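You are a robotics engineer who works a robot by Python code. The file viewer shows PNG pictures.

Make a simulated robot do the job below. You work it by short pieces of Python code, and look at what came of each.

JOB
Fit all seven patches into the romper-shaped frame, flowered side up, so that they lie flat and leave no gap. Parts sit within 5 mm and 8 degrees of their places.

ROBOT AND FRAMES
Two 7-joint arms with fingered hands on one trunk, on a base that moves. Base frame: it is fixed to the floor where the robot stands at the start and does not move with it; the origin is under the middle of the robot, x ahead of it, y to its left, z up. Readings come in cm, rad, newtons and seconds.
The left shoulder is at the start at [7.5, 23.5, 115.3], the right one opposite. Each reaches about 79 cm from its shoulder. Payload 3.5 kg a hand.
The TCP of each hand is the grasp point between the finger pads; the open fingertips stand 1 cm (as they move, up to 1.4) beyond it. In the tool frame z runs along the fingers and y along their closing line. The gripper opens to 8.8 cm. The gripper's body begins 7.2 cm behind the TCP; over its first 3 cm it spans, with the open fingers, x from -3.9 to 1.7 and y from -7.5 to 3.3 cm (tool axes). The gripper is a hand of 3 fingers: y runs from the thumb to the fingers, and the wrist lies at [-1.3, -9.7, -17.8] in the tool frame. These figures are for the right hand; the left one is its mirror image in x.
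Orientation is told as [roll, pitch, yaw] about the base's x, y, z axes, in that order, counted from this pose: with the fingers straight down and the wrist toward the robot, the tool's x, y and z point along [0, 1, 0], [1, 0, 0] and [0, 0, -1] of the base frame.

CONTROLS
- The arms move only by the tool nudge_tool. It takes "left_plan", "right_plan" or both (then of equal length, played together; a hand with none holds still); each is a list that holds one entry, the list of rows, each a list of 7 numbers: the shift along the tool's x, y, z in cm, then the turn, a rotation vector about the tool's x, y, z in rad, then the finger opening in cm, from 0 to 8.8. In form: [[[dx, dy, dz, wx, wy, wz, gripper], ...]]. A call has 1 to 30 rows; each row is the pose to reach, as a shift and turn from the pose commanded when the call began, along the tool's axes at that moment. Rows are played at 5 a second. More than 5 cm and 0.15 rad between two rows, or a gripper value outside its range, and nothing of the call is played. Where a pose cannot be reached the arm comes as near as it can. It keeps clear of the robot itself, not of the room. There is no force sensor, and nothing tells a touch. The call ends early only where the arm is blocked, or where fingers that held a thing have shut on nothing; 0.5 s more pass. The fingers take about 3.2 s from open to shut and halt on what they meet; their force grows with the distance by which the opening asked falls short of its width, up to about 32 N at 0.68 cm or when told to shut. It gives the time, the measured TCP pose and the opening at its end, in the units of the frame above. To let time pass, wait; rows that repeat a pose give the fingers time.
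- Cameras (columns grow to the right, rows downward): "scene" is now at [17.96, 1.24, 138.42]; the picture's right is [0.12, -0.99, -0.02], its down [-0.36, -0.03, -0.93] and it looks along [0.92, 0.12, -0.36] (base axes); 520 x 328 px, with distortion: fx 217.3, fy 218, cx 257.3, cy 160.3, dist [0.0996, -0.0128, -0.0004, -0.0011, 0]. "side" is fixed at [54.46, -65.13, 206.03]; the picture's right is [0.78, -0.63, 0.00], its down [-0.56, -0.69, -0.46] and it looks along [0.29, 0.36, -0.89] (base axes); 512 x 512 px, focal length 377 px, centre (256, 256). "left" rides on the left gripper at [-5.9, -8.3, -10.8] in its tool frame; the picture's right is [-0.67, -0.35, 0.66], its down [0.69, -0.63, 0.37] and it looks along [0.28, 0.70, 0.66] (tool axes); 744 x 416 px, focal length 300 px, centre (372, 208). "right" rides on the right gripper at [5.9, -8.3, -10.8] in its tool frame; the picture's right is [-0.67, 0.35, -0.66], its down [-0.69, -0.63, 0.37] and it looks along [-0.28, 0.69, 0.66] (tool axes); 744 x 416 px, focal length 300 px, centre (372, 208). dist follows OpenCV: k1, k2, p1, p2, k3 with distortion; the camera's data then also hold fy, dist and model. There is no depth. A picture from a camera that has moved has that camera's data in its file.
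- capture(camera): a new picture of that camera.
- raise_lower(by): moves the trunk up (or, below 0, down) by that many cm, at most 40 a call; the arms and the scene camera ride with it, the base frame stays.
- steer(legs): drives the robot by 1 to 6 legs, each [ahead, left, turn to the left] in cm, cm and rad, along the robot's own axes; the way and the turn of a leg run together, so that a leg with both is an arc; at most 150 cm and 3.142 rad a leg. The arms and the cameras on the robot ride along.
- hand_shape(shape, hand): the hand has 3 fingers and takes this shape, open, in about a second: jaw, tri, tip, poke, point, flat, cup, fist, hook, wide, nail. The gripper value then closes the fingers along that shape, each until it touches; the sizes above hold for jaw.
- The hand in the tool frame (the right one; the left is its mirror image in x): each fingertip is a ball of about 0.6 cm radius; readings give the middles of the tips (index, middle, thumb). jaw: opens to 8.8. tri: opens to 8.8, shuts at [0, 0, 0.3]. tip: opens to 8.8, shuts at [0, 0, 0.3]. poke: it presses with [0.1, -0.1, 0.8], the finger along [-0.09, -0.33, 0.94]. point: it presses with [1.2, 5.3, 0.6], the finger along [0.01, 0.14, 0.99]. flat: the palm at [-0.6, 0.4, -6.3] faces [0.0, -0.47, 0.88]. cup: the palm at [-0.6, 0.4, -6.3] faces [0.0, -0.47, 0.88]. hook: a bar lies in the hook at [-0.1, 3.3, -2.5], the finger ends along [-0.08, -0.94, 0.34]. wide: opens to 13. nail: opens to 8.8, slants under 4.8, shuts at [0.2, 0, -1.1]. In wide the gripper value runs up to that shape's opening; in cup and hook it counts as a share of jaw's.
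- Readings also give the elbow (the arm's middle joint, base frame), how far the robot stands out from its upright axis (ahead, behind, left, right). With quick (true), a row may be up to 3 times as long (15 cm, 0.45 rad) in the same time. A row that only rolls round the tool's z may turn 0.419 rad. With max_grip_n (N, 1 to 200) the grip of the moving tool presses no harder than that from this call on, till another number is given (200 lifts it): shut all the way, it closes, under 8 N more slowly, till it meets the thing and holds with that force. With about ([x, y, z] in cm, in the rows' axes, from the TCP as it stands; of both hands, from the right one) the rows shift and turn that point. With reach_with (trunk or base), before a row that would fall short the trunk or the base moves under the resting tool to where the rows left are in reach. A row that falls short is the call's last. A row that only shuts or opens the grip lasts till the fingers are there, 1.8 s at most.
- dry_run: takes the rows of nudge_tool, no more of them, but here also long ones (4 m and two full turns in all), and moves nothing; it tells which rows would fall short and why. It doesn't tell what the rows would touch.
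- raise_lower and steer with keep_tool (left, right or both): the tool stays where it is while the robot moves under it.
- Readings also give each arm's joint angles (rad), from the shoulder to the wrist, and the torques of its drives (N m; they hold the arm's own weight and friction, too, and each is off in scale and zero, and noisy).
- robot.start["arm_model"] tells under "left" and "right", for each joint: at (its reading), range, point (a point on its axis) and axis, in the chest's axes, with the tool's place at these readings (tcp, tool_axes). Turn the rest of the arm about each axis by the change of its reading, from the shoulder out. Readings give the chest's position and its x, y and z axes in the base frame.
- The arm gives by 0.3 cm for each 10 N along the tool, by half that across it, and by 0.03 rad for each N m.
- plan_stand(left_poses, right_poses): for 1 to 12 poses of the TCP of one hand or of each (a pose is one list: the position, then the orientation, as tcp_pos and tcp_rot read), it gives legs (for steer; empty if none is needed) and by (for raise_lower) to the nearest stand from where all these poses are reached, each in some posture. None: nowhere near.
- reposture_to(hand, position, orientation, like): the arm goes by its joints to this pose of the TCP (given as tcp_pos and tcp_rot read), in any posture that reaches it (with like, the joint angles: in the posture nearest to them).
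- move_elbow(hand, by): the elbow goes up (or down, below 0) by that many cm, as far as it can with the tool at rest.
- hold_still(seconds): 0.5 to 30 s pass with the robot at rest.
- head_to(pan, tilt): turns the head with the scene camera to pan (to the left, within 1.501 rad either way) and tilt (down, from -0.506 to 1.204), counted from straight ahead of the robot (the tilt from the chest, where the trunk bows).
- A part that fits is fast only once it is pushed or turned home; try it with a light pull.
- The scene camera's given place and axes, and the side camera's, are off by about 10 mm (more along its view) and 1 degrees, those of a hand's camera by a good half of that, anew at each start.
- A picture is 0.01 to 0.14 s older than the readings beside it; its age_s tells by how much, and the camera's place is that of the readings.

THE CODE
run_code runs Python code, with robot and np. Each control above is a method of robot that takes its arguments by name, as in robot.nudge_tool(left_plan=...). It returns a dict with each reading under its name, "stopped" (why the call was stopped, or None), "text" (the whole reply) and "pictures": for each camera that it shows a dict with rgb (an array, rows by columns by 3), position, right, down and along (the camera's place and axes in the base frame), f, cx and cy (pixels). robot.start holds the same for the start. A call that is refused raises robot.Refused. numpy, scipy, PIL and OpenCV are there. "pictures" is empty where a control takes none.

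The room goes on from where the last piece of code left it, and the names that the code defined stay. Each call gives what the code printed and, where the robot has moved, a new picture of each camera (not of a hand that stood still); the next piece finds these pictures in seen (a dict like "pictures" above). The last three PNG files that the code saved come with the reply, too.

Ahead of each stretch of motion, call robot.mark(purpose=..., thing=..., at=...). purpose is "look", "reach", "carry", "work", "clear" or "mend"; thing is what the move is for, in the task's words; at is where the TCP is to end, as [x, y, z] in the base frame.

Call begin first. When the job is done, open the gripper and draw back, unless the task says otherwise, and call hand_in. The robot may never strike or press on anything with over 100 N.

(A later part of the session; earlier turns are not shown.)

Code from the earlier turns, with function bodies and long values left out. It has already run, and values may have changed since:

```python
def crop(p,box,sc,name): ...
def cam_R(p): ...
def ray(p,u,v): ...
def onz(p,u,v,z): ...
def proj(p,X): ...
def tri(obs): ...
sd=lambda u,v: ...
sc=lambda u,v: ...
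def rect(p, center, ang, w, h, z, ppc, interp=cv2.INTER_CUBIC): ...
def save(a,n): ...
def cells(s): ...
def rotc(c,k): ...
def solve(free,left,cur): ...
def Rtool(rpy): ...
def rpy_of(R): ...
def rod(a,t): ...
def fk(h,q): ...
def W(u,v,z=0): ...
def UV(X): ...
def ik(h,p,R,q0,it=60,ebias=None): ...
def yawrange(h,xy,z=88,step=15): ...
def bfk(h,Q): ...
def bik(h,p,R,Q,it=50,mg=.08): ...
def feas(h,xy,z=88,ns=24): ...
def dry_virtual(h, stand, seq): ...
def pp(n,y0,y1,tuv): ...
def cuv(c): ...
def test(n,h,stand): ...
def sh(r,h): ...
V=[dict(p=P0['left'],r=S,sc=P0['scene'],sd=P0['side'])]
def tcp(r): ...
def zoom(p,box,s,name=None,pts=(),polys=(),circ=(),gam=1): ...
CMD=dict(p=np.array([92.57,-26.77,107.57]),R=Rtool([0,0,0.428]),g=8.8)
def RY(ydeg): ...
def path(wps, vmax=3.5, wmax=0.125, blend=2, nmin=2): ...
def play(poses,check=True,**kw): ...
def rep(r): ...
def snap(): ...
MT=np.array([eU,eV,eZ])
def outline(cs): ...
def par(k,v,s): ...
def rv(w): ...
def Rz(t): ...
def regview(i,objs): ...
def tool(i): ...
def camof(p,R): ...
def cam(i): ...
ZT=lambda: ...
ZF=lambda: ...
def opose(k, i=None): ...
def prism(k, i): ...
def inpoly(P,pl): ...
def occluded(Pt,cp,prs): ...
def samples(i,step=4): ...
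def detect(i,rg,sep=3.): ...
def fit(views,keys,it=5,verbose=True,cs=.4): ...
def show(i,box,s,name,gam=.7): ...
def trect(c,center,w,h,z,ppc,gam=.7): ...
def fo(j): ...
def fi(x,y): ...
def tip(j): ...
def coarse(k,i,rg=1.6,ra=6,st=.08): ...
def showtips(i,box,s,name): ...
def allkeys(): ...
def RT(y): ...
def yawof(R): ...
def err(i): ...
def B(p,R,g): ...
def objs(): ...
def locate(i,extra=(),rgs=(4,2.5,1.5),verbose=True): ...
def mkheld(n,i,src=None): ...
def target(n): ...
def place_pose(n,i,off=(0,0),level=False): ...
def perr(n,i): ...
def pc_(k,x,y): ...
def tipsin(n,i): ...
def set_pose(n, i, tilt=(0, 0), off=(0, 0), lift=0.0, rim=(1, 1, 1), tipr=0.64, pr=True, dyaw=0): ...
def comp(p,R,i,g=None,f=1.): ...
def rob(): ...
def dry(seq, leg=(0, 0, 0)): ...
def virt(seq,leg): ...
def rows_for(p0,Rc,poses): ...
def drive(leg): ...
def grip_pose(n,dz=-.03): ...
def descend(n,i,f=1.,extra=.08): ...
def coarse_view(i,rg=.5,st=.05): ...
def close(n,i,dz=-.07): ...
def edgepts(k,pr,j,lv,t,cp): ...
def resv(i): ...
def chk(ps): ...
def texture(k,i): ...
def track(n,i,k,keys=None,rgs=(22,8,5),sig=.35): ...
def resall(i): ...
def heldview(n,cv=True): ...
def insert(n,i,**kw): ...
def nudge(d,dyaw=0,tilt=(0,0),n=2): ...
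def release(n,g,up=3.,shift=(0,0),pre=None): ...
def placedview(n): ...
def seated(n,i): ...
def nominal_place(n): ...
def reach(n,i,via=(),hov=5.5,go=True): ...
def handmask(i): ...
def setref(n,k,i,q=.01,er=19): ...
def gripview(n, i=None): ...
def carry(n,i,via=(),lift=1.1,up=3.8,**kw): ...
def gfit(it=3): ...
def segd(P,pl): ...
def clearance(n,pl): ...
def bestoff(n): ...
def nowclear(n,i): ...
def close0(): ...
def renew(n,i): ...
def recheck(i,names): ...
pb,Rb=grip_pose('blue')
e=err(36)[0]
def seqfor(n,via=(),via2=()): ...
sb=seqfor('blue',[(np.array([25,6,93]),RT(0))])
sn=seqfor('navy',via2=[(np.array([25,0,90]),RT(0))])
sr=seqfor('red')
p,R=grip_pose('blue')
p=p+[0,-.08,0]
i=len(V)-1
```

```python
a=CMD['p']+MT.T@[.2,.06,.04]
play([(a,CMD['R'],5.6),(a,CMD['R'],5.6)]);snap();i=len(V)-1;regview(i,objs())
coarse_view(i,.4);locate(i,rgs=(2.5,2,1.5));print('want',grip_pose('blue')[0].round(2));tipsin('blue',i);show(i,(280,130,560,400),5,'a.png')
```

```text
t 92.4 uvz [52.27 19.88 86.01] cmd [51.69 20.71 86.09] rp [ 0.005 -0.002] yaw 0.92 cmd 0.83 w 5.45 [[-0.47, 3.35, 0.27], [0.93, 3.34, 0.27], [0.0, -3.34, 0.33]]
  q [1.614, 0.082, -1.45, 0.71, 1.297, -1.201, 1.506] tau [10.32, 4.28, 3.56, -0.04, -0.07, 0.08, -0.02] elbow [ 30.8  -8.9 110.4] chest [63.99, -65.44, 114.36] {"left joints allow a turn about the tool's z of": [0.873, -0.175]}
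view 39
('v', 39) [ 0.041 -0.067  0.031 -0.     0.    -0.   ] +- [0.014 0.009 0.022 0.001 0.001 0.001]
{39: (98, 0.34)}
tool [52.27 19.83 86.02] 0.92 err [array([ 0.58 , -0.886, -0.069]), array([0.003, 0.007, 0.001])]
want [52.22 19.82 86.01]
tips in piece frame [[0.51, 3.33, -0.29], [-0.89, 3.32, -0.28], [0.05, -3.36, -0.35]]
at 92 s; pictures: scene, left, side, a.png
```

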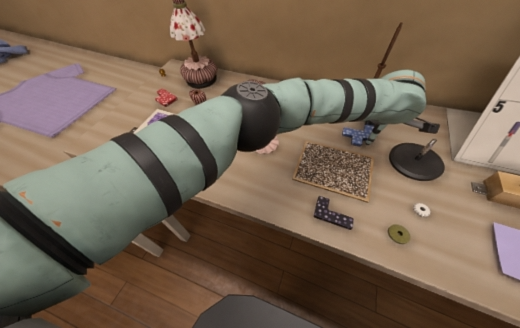

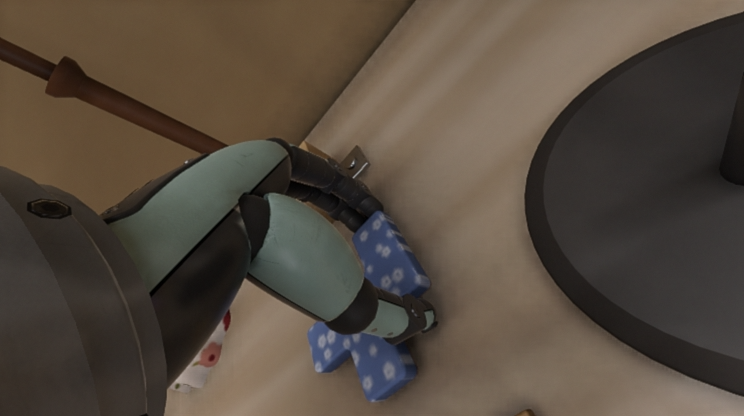

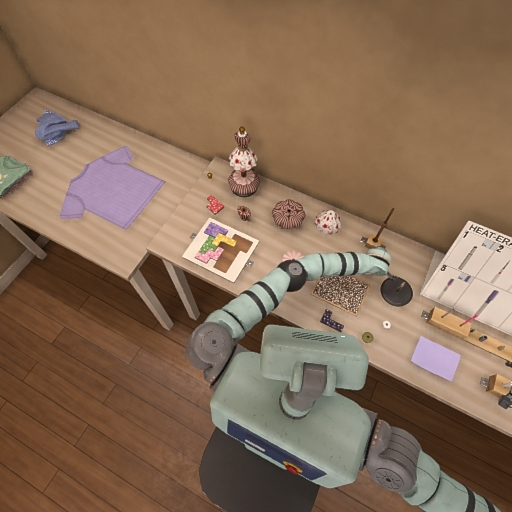

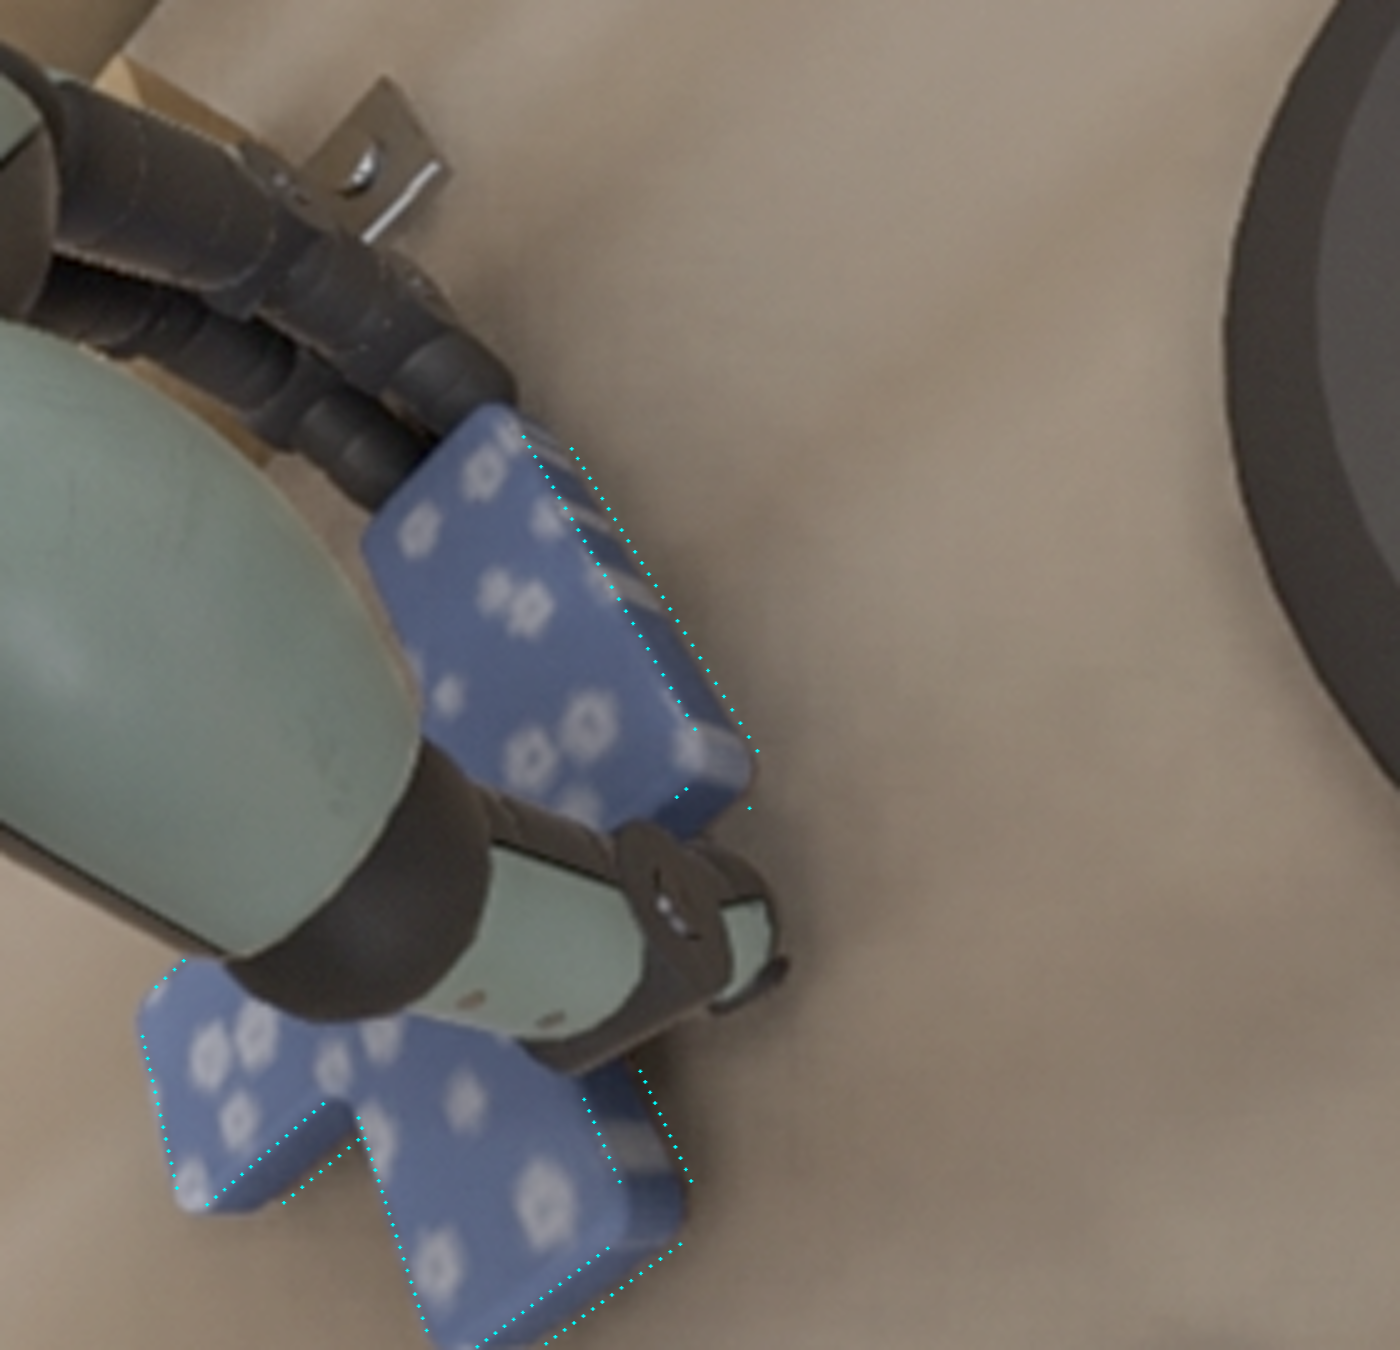

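```python
a,b=CMD['p']+[0,0,-.02],CMD['R'];play([(a,b,0),(a,b,0)],max_grip_n=6);snap()
i=gripview('blue');show(i,(280,130,560,416),4,'a.png');off,dy=bestoff('blue')
```

```text
t 93.7 uvz [52.17 20.04 85.93] cmd [51.69 20.71 86.07] rp [ 0.005 -0.002] yaw 0.97 cmd 0.83 w 4.64 [[-0.54, 2.87, 0.24], [0.91, 2.88, 0.27], [-0.02, -3.06, 0.26]]
  q [1.614, 0.082, -1.45, 0.703, 1.299, -1.197, 1.499] tau [10.36, 3.0, 3.38, -0.57, 0.0, 0.0, -0.02] elbow [ 30.8  -8.9 110.4] chest [64.0, -65.44, 114.36] {"left joints allow a turn about the tool's z of": [0.873, -0.175]}
view 40
tool [52.17 20.03 85.95] 0.98 err [array([ 0.476, -0.686, -0.118]), array([0.003, 0.007, 0.003])]
coarse ('blue', 'h', 40) 12.9 [-0.03  0.06  0.  ] 1
('v', 40) [-0. -0.  0. -0.  0.  0.] +- [0.06  0.06  0.06  0.001 0.001 0.001]
('blue', 'h', 40) [ 2.268 -1.398 -0.039  0.002 -0.009  0.011] +- [0.011 0.008 0.016 0.003 0.003 0.003]
{40: (117, 0.29)}
tool [52.17 20.03 85.95] 0.98 err [array([ 0.476, -0.686, -0.118]), array([0.003, 0.007, 0.003])]
blue 24 features
blue off [45.716 17.553 -0.481] rot deg [ 0.15 -0.16  1.92] bottom over rim [-1.07 -1.07 -1.07 -1.07 -1.06 -1.05 -1.04 -1.05 -1.05 -1.07]
tips in piece frame [[0.58, 2.94, -0.31], [-0.87, 2.96, -0.33], [-0.01, -2.99, -0.32]]
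best ((np.float64(0.0), np.float64(0.0)), -0.3, {'frame': np.float64(0.13), 'green': np.float64(0.5), 'yellow': np.float64(0.13), 'pink': np.float64(0.14)})
at 94 s; pictures: scene, left, side, a.png
```

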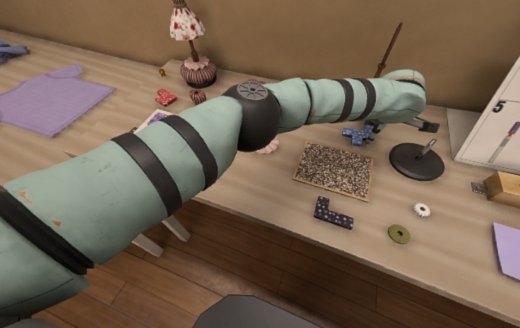

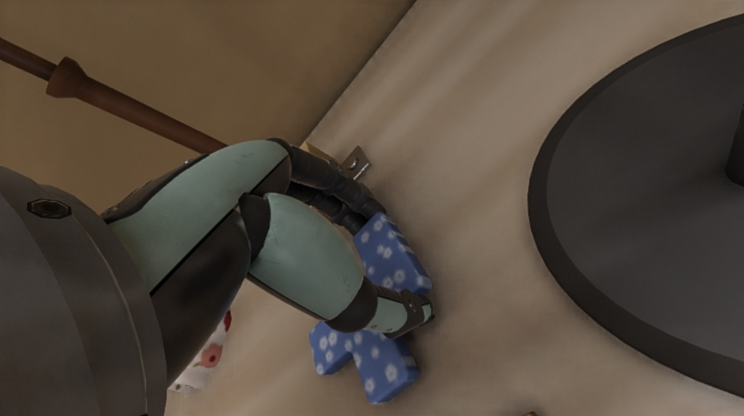

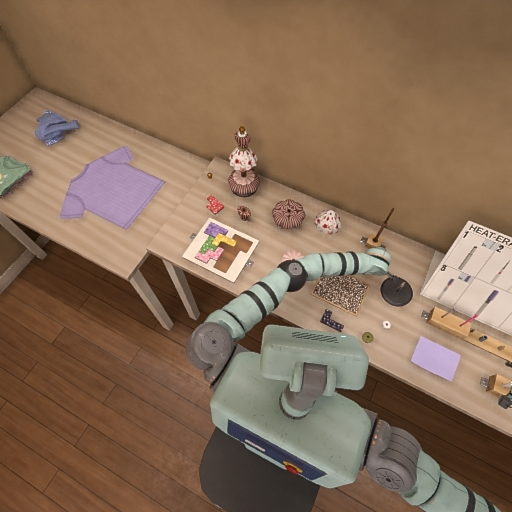

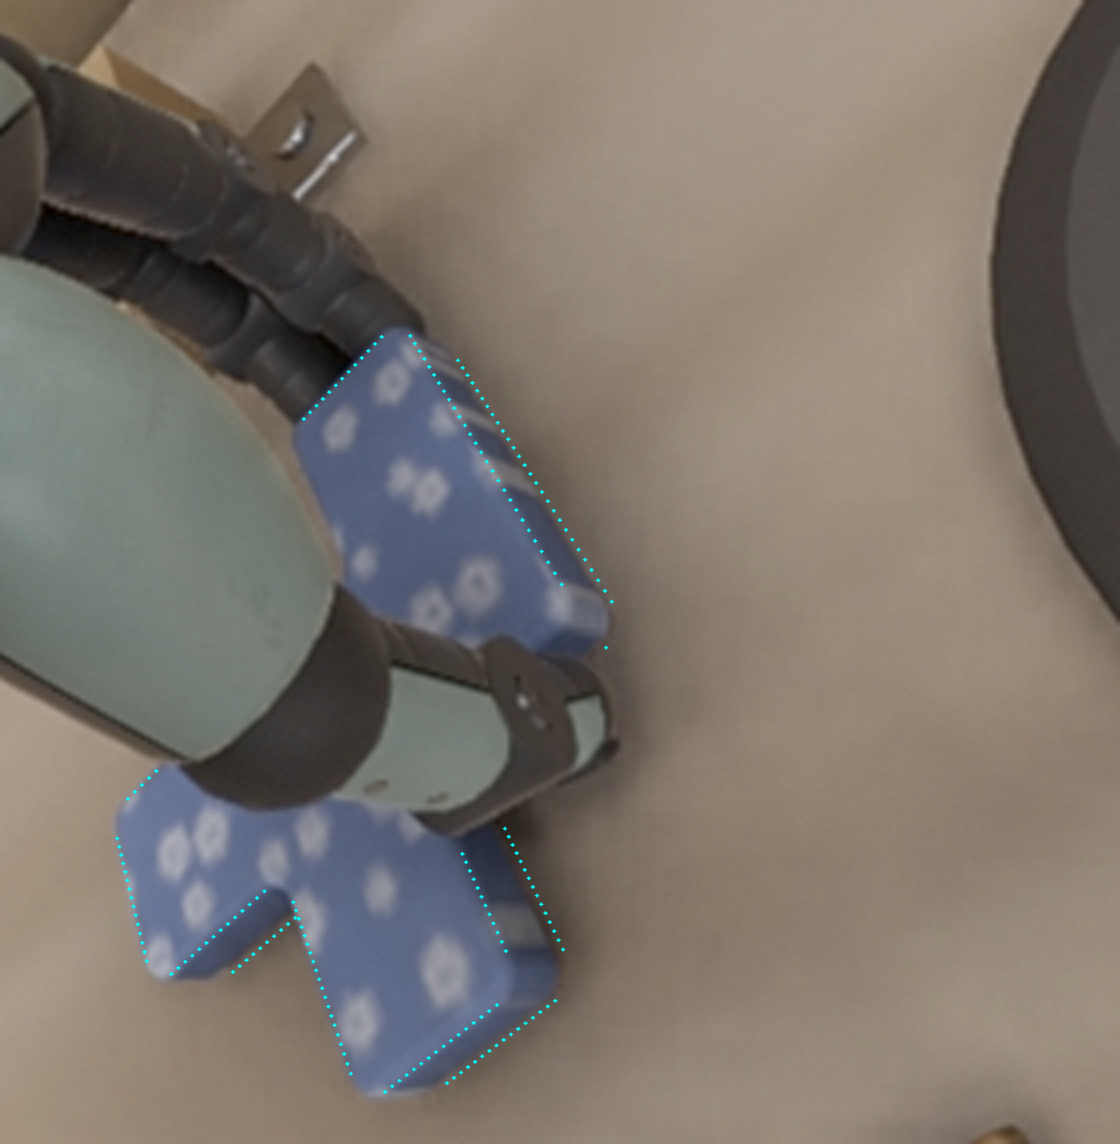

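```python
ESS=np.array([.65,-.7,0.])
def cs(p,R,g=0): return B(p-ESS,rv(np.array([0,-.002,-.002]))@R,g)
def carry(n,i,via=(),lift=1.1,up=3.8,**kw):
    p1,R1=set_pose(n,i,lift=lift,**kw);p0=UV(CMD['p'])
    ps=path([B(p0+[0,0,up],MT@CMD['R'],0)]+[cs(a,b) for a,b in via]+[cs(p1+[0,0,1.6],R1),cs(p1,R1)],vmax=2.6,blend=1.4)
    s=chk(ps);print(len(ps),s)
    if s!='ok':return None
    robot.mark(purpose='carry',thing=n+' patch',at=[float(x) for x in W(*(p1-[0,0,lift]))])
    play(ps);snap();return heldview(n)
i=carry('blue',40,via=[(np.array([32,9,90.5]),RT(0))],lift=1.75,rim=(0,0,0),dyaw=-.2)
if i:nowclear('blue',i);show(i,(240,90,600,416),4,'a.png',gam=.55)
```

```text
tip clearance [1.84 1.83 1.84] bottom over floor [1.78 1.78 1.78 1.78 1.78 1.78 1.78 1.78 1.78 1.78]
23 ok
t 98.7 uvz [ 6.43  2.06 88.06] cmd [ 5.85  3.09 88.2 ] rp [0.012 0.002] yaw -1.03 cmd -1.26 w 4.6 [[-0.54, 2.87, 0.24], [0.91, 2.88, 0.27], [-0.12, -3.17, 0.21]]
  q [1.272, 1.681, -1.55, 2.042, 1.08, -0.709, 1.241] tau [5.55, 6.71, 6.15, -0.25, -0.07, 0.08, -0.06] elbow [ -7.  -29.6 120.1] chest [63.76, -65.23, 114.47] {"left joints allow a turn about the tool's z of": [0.175, -1.396]}
view 41
tracked 21 median px 0.15 [ 2.194 -1.436 -0.053 -0.008 -0.024  0.03 ]
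tool [ 6.42  2.12 88.07] -1.13 err [array([ 0.574, -0.974, -0.128]), array([0.   , 0.007, 0.002])]
('v', 41) [-0.014  0.052 -0.014 -0.     0.    -0.002] +- [0.005 0.012 0.012 0.001 0.001 0.001]
('blue', 'h', 41) [ 2.201 -1.433 -0.044 -0.005 -0.024  0.029] +- [0.008 0.007 0.012 0.003 0.002 0.002]
{41: (382, 0.13)}
tool [ 6.42  2.11 88.08] -1.12 err [array([ 0.573, -0.978, -0.126]), array([0.   , 0.007, 0.002])]
blue off [-0.009 -0.314  1.668] rot deg [-0.4  -0.6   0.84] bottom over rim [1.05 1.08 1.1  1.12 1.11 1.13 1.1  1.07 1.09 1.04]
tips in piece frame [[0.58, 2.92, -0.33], [-0.87, 2.98, -0.32], [-0.01, -3.1, -0.32]]
clearance {'frame': np.float64(0.12), 'green': np.float64(0.33), 'yellow': np.float64(0.25), 'pink': np.float64(-0.26)}
at 99 s; pictures: scene, left, side, a.png
```

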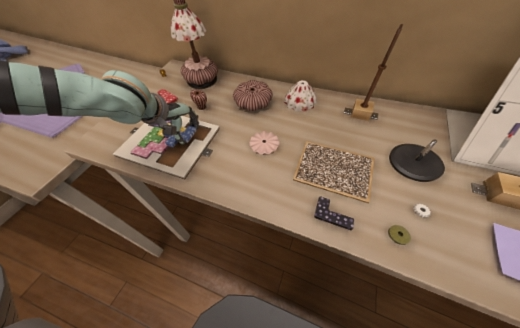

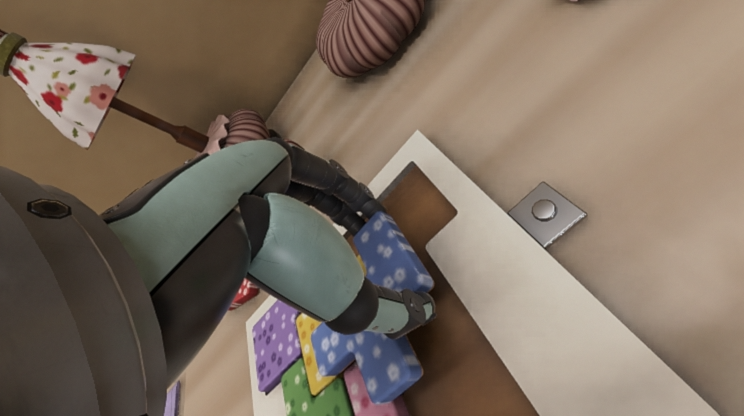

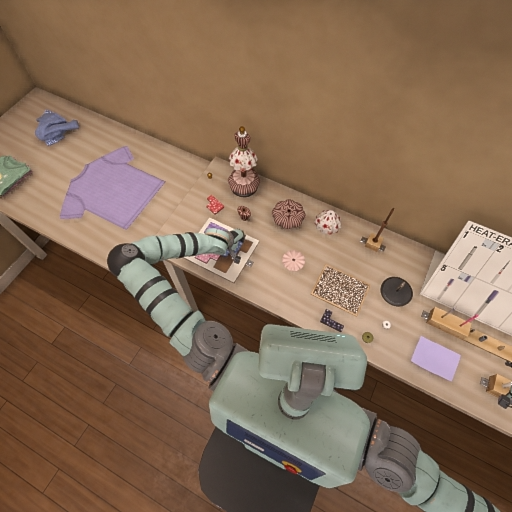

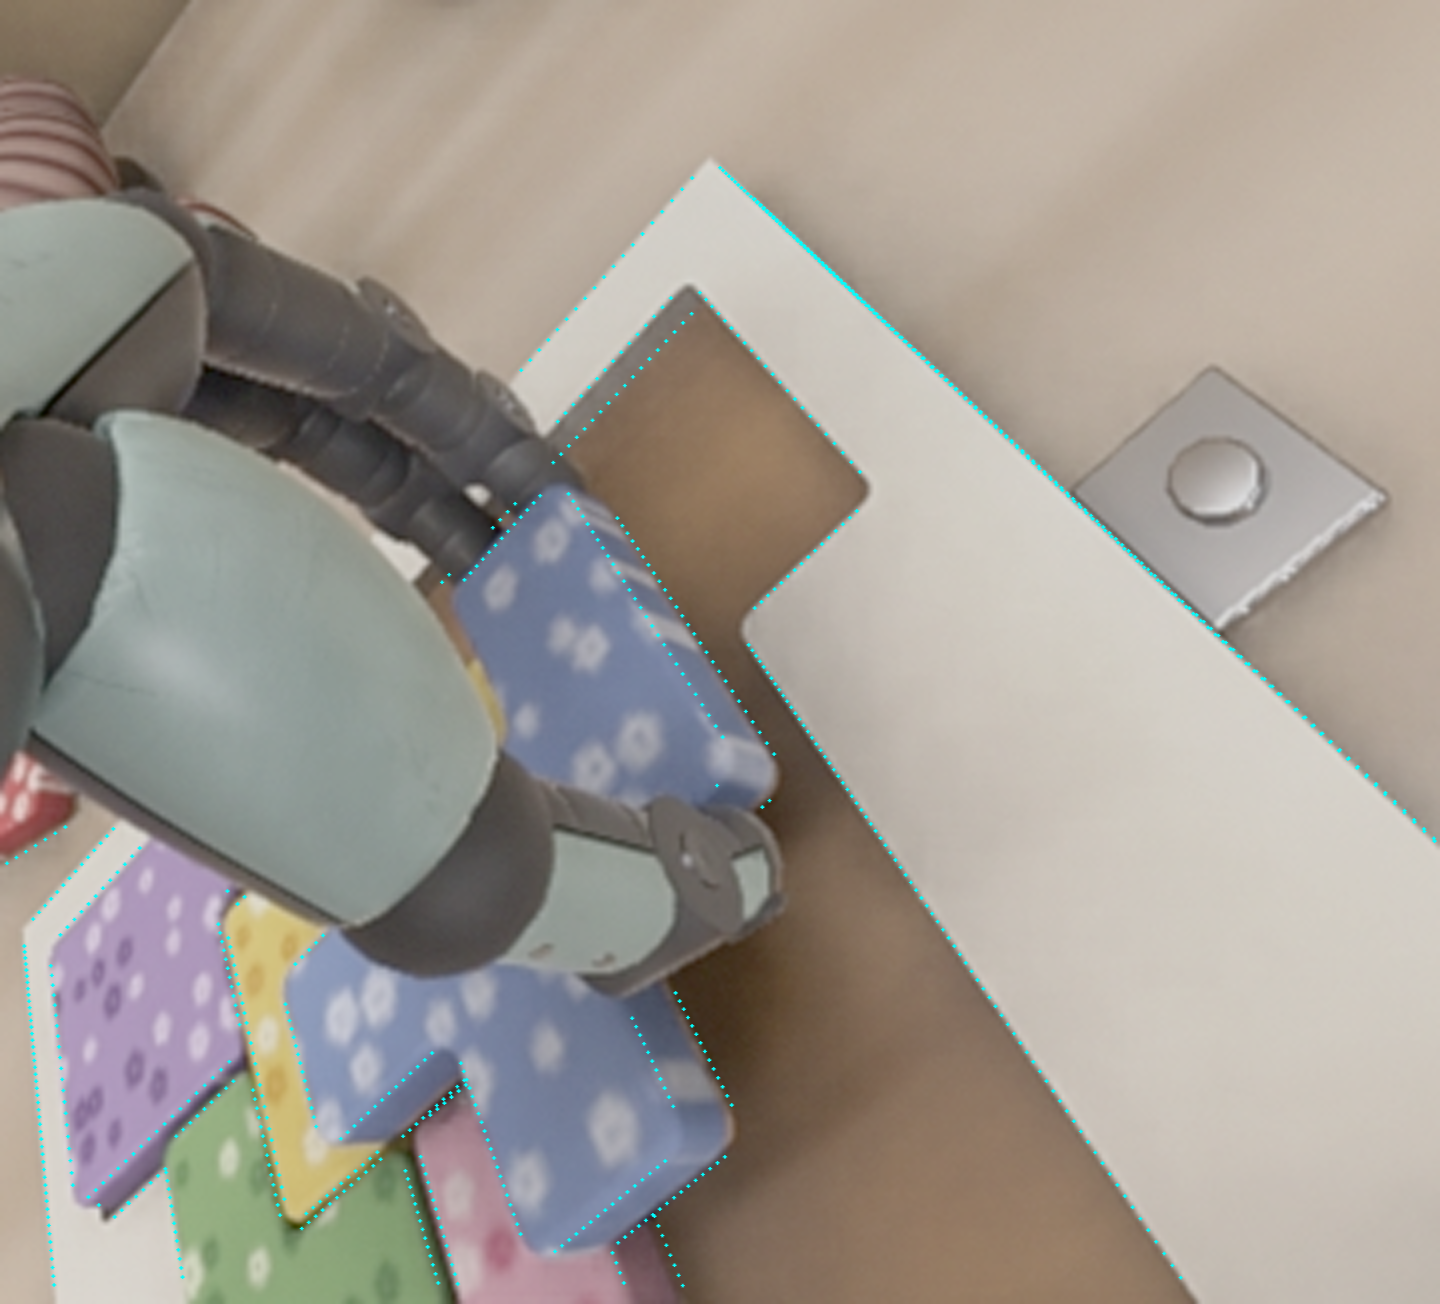

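```python
gfit();off,dy=bestoff('blue')
def align(n,i,f=.4,**kw):
    p1,R1=set_pose(n,i,**kw);e,w=err(i);e=f*e+(1-f)*ESS;e[2]=err(i)[0][2]
    play(path([B(p1-e,rv(-w)@R1,0)],vmax=1.));snap();i=heldview(n);nowclear(n,i);return i
i=align('blue',41,rim=(0,0,0),lift=1.12,tilt=(0,-.6),off=off,dyaw=dy);show(i,(240,90,600,416),4,'a.png',gam=.55)
```

```text
purple [-0.095  0.105] 0.09
green [-0.085  0.02 ] -0.02
yellow [-0.132 -0.03 ] -0.4
pink [-0.026  0.082] -0.69
best ((np.float64(0.0), np.float64(0.0)), -0.3, {'frame': np.float64(0.13), 'green': np.float64(0.52), 'yellow': np.float64(0.13), 'pink': np.float64(0.14)})
tip clearance [1.26 1.26 1.24] bottom over floor [1.15 1.18 1.18 1.2  1.2  1.23 1.23 1.2  1.2  1.15]
t 99.3 uvz [ 6.36  2.19 87.78] cmd [ 5.83  3.2  87.74] rp [ 0.008 -0.008] yaw -2.18 cmd -2.43 w 4.65 [[-0.49, 2.7, 0.36], [0.91, 2.88, 0.27], [-0.01, -3.04, 0.28]]
  q [1.258, 1.677, -1.552, 2.03, 1.061, -0.674, 1.222] tau [5.65, 7.19, 5.85, -0.41, -0.1, 0.17, -0.04] elbow [ -6.9 -29.8 119.9] chest [63.75, -65.23, 114.47] {"left joints allow a turn about the tool's z of": [0.175, -1.396]}
view 42
tracked 21 median px 0.17 [ 2.252 -1.431 -0.051 -0.001 -0.015  0.016]
tool [ 6.38  2.25 87.73] -2.14 err [array([ 0.547, -0.957, -0.007]), array([0.003, 0.001, 0.005])]
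('v', 42) [ 0.034 -0.003 -0.051 -0.    -0.     0.   ] +- [0.002 0.009 0.008 0.001 0.001 0.   ]
('blue', 'h', 42) [ 2.258 -1.427 -0.041  0.002 -0.015  0.015] +- [0.008 0.006 0.012 0.003 0.002 0.002]
{42: (525, 0.09)}
tool [ 6.38  2.24 87.73] -2.14 err [array([ 0.547, -0.957, -0.006]), array([0.003, 0.001, 0.005])]
blue off [-0.137 -0.137  1.289] rot deg [ 0.54 -0.37 -1.01] bottom over rim [0.67 0.69 0.66 0.68 0.7  0.72 0.76 0.75 0.72 0.69]
tips in piece frame [[0.53, 2.79, -0.45], [-0.87, 2.99, -0.34], [-0.04, -2.95, -0.35]]
clearance {'frame': np.float64(0.25), 'green': np.float64(0.39), 'yellow': np.float64(0.19), 'pink': np.float64(-0.0)}
at 99 s; pictures: scene, left, side, a.png
```

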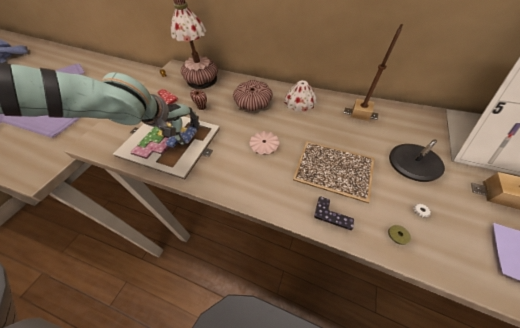

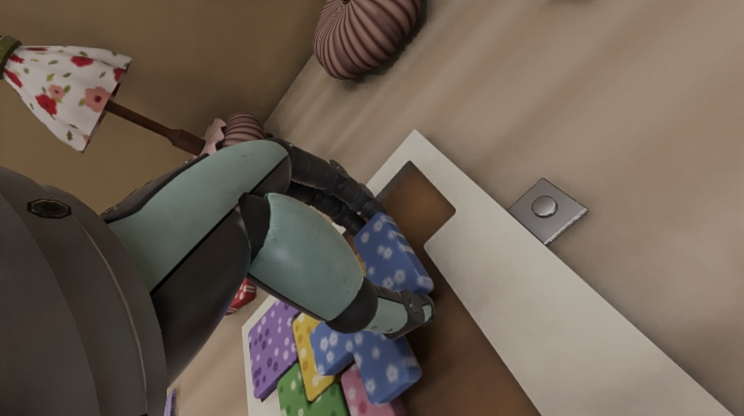

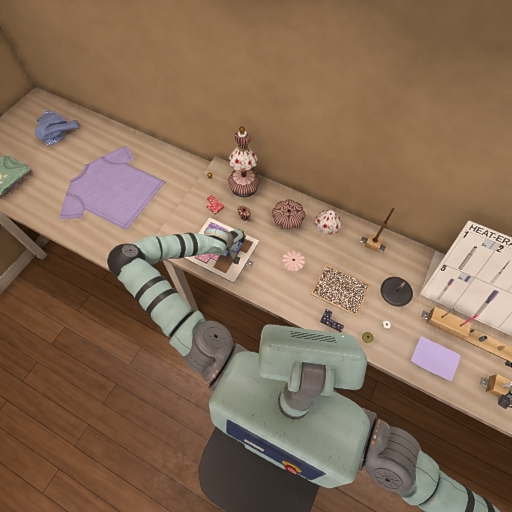

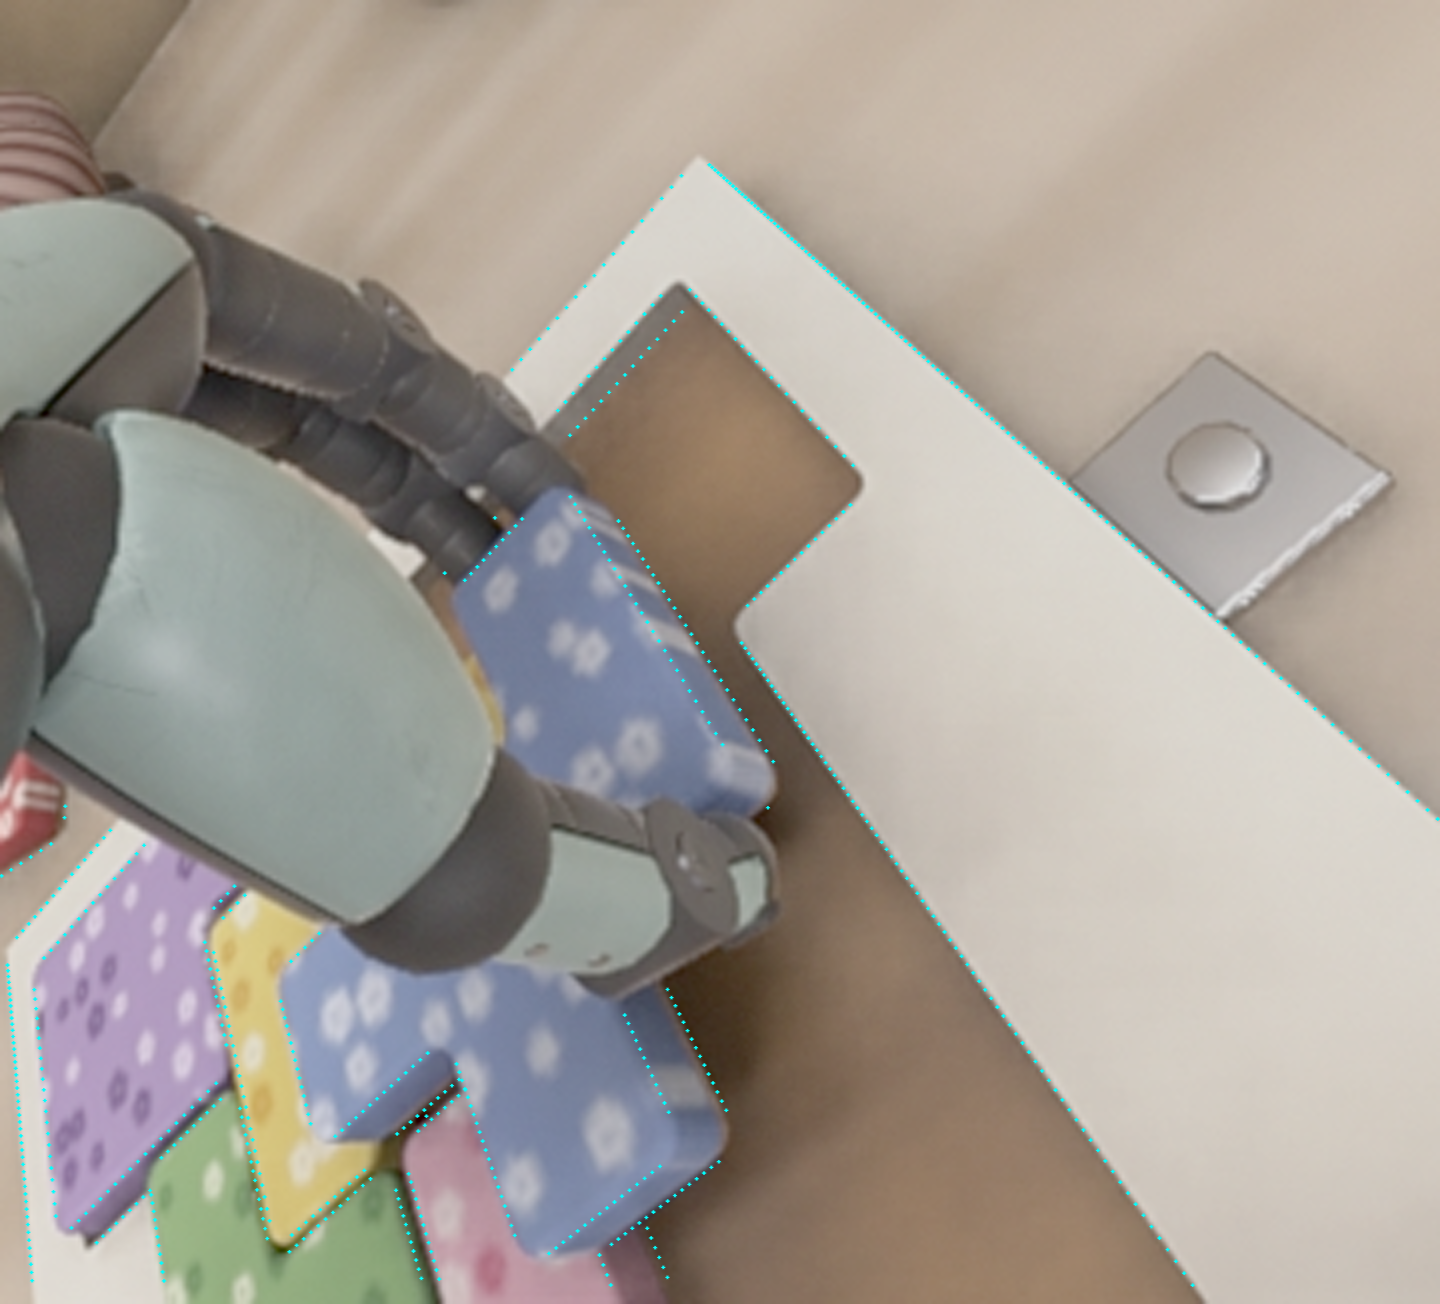

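```python
i=insert('blue',42,rim=(0,0,0),tilt=(.3,-.4),off=(0,0),dyaw=-.5,lift=.5);nowclear('blue',i);show(i,(240,90,600,416),4,'a.png',gam=.55)
```

```text
tip clearance [0.59 0.65 0.61] bottom over floor [0.53 0.55 0.53 0.55 0.56 0.58 0.61 0.59 0.58 0.54]
t 100.2 uvz [ 6.58  2.5  86.99] cmd [ 5.95  3.36 87.01] rp [ 0.008 -0.008] yaw -2.18 cmd -1.92 w 4.65 [[-0.49, 2.7, 0.36], [0.91, 2.88, 0.27], [-0.01, -3.04, 0.28]]
  q [1.243, 1.655, -1.548, 2.016, 1.031, -0.67, 1.243] tau [5.7, 7.23, 5.9, -0.1, -0.06, 0.2, -0.03] elbow [ -6.9 -29.2 119.6] chest [63.74, -65.24, 114.47] {"left joints allow a turn about the tool's z of": [0.175, -1.396]}
view 43
tracked 22 median px 0.14 [ 2.252 -1.438 -0.069  0.003 -0.004  0.014]
tool [ 6.55  2.48 86.94] -2.16 err [array([ 0.594, -0.871, -0.064]), array([ 0.007,  0.002, -0.004])]
('v', 43) [ 0.017  0.018 -0.051  0.    -0.    -0.   ] +- [0.005 0.01  0.011 0.001 0.001 0.   ]
('blue', 'h', 43) [ 2.257 -1.434 -0.059  0.006 -0.003  0.014] +- [0.008 0.006 0.012 0.003 0.002 0.002]
{43: (365, 0.11)}
tool [ 6.55  2.48 86.94] -2.16 err [array([ 0.595, -0.872, -0.063]), array([ 0.007,  0.002, -0.004])]
blue off [0.029 0.096 0.524] rot deg [ 0.79  0.33 -1.07] bottom over rim [-0.05 -0.06 -0.1  -0.11 -0.08 -0.09 -0.03 -0.01 -0.05 -0.02]
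tips in piece frame [[0.53, 2.79, -0.45], [-0.87, 2.99, -0.36], [-0.03, -2.94, -0.34]]
clearance {'frame': np.float64(0.1), 'green': np.float64(0.63), 'yellow': np.float64(-0.03), 'pink': np.float64(0.14)}
at 100 s; pictures: scene, left, side, a.png
```

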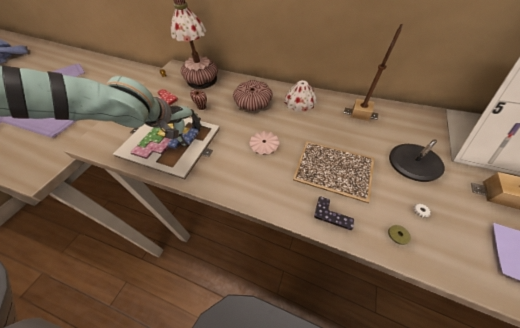

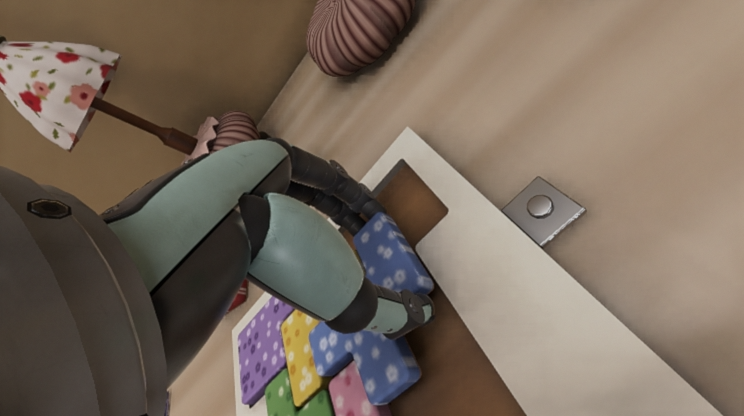

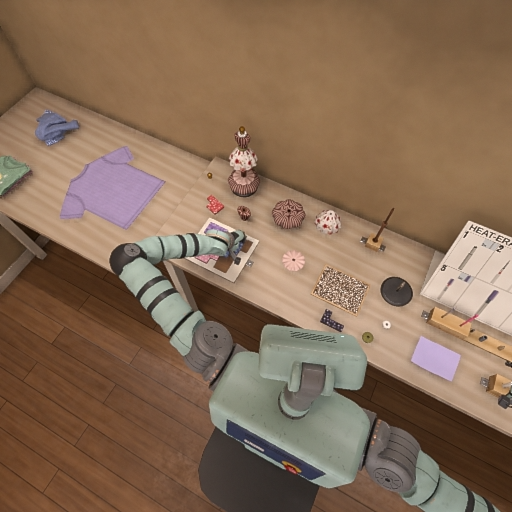

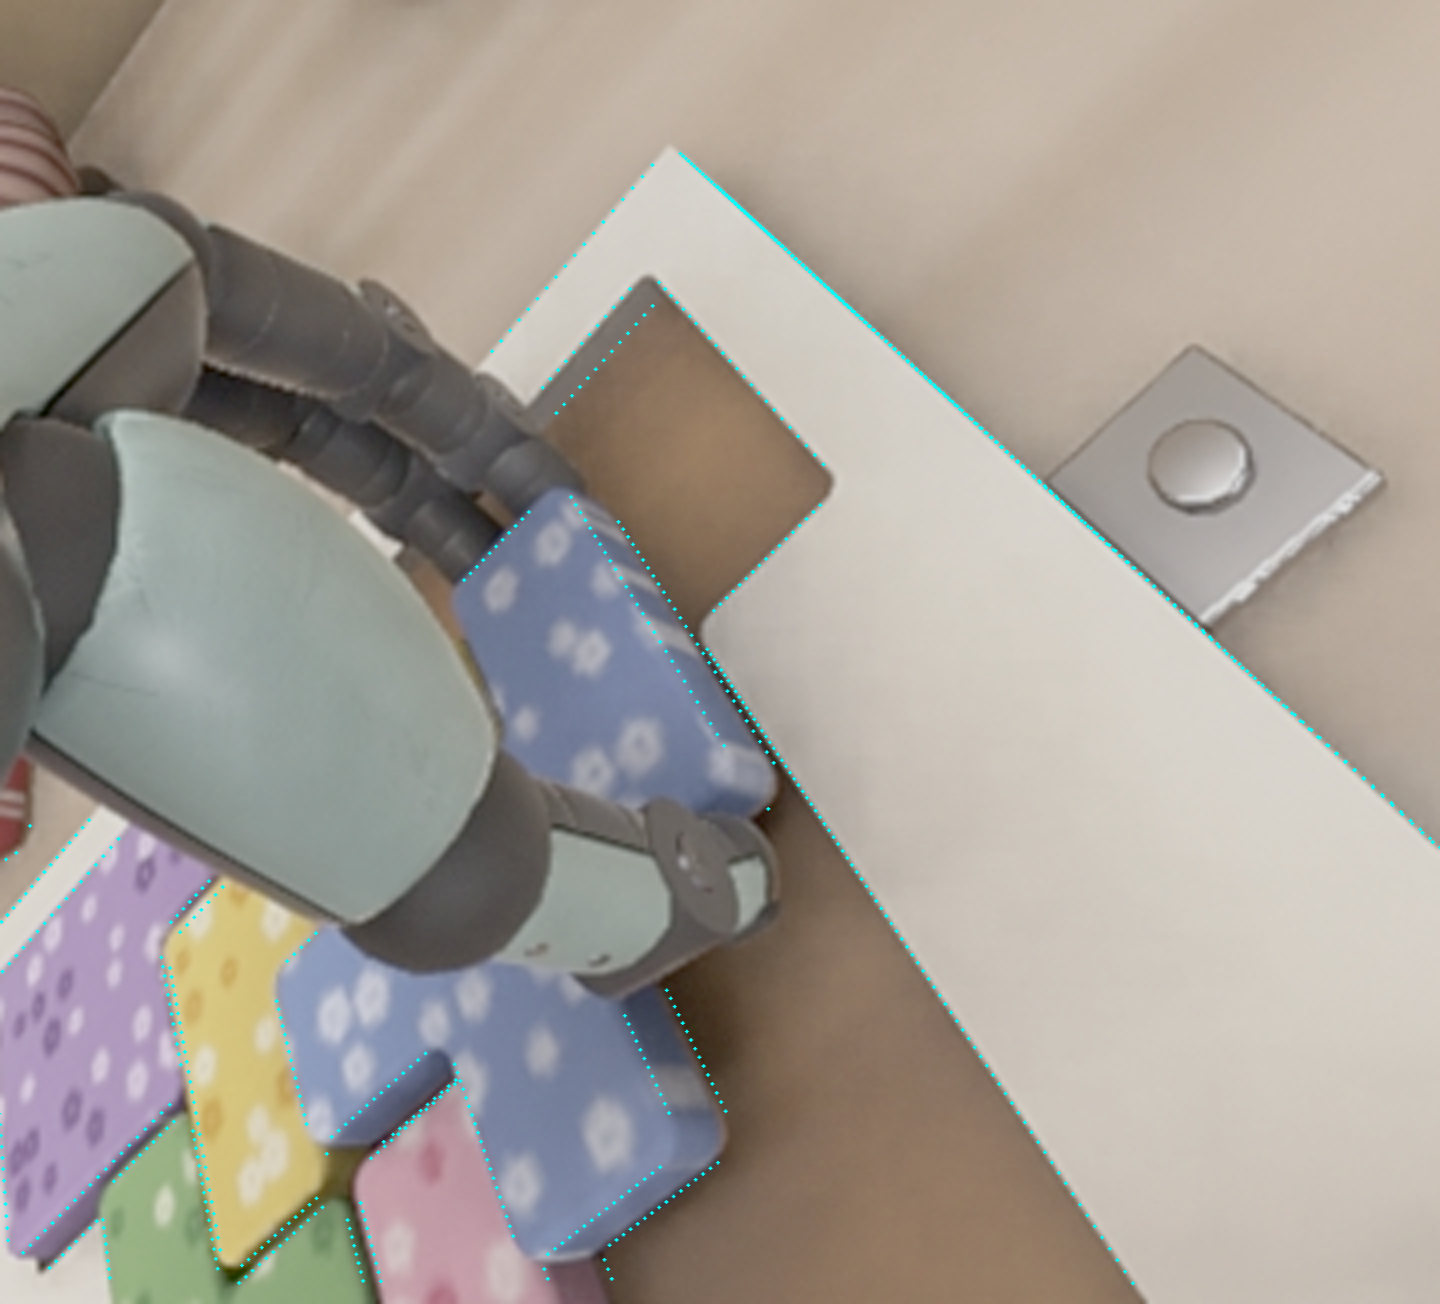

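```python
i=insert('blue',43,rim=(0,0,0),tilt=(.3,0),off=(-.05,0.0),dyaw=-.2,lift=.0);nowclear('blue',i);show(i,(240,90,600,416),4,'a.png',gam=.55)
```

```text
tip clearance [0.05 0.1  0.1 ] bottom over floor [0.04 0.04 0.03 0.03 0.04 0.04 0.07 0.07 0.06 0.06]
t 101.1 uvz [ 6.49  2.48 86.59] cmd [ 5.85  3.29 86.54] rp [0.005 0.003] yaw -1.03 cmd -1.04 w 4.65 [[-0.49, 2.7, 0.36], [0.91, 2.88, 0.27], [-0.01, -3.04, 0.28]]
  q [1.237, 1.646, -1.55, 2.005, 1.035, -0.677, 1.258] tau [5.85, 6.81, 5.75, -0.57, -0.05, 0.18, -0.09] elbow [ -6.9 -29.  119.3] chest [63.75, -65.24, 114.47] {"left joints allow a turn about the tool's z of": [0.175, -1.396]}
view 44
tracked 21 median px 0.12 [ 2.258 -1.433 -0.051  0.001 -0.014  0.015]
tool [ 6.41  2.51 86.56] -1.13 err [array([ 0.556, -0.776,  0.026]), array([ 0.006,  0.004, -0.002])]
('v', 44) [ 0.03   0.027  0.035  0.001 -0.    -0.   ] +- [0.005 0.009 0.011 0.001 0.001 0.   ]
('blue', 'h', 44) [ 2.259 -1.432 -0.047  0.004 -0.012  0.015] +- [0.009 0.007 0.013 0.003 0.002 0.002]
{44: (340, 0.1)}
tool [ 6.41  2.51 86.57] -1.14 err [array([ 0.557, -0.778,  0.03 ]), array([ 0.006,  0.004, -0.002])]
blue off [-0.085  0.085  0.138] rot deg [ 0.11 -0.39 -0.02] bottom over rim [-0.47 -0.46 -0.46 -0.45 -0.44 -0.42 -0.41 -0.43 -0.43 -0.47]
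tips in piece frame [[0.53, 2.79, -0.46], [-0.87, 2.99, -0.35], [-0.03, -2.94, -0.35]]
clearance {'frame': np.float64(0.22), 'green': np.float64(0.51), 'yellow': np.float64(0.04), 'pink': np.float64(0.08)}
at 101 s; pictures: scene, left, side, a.png
```

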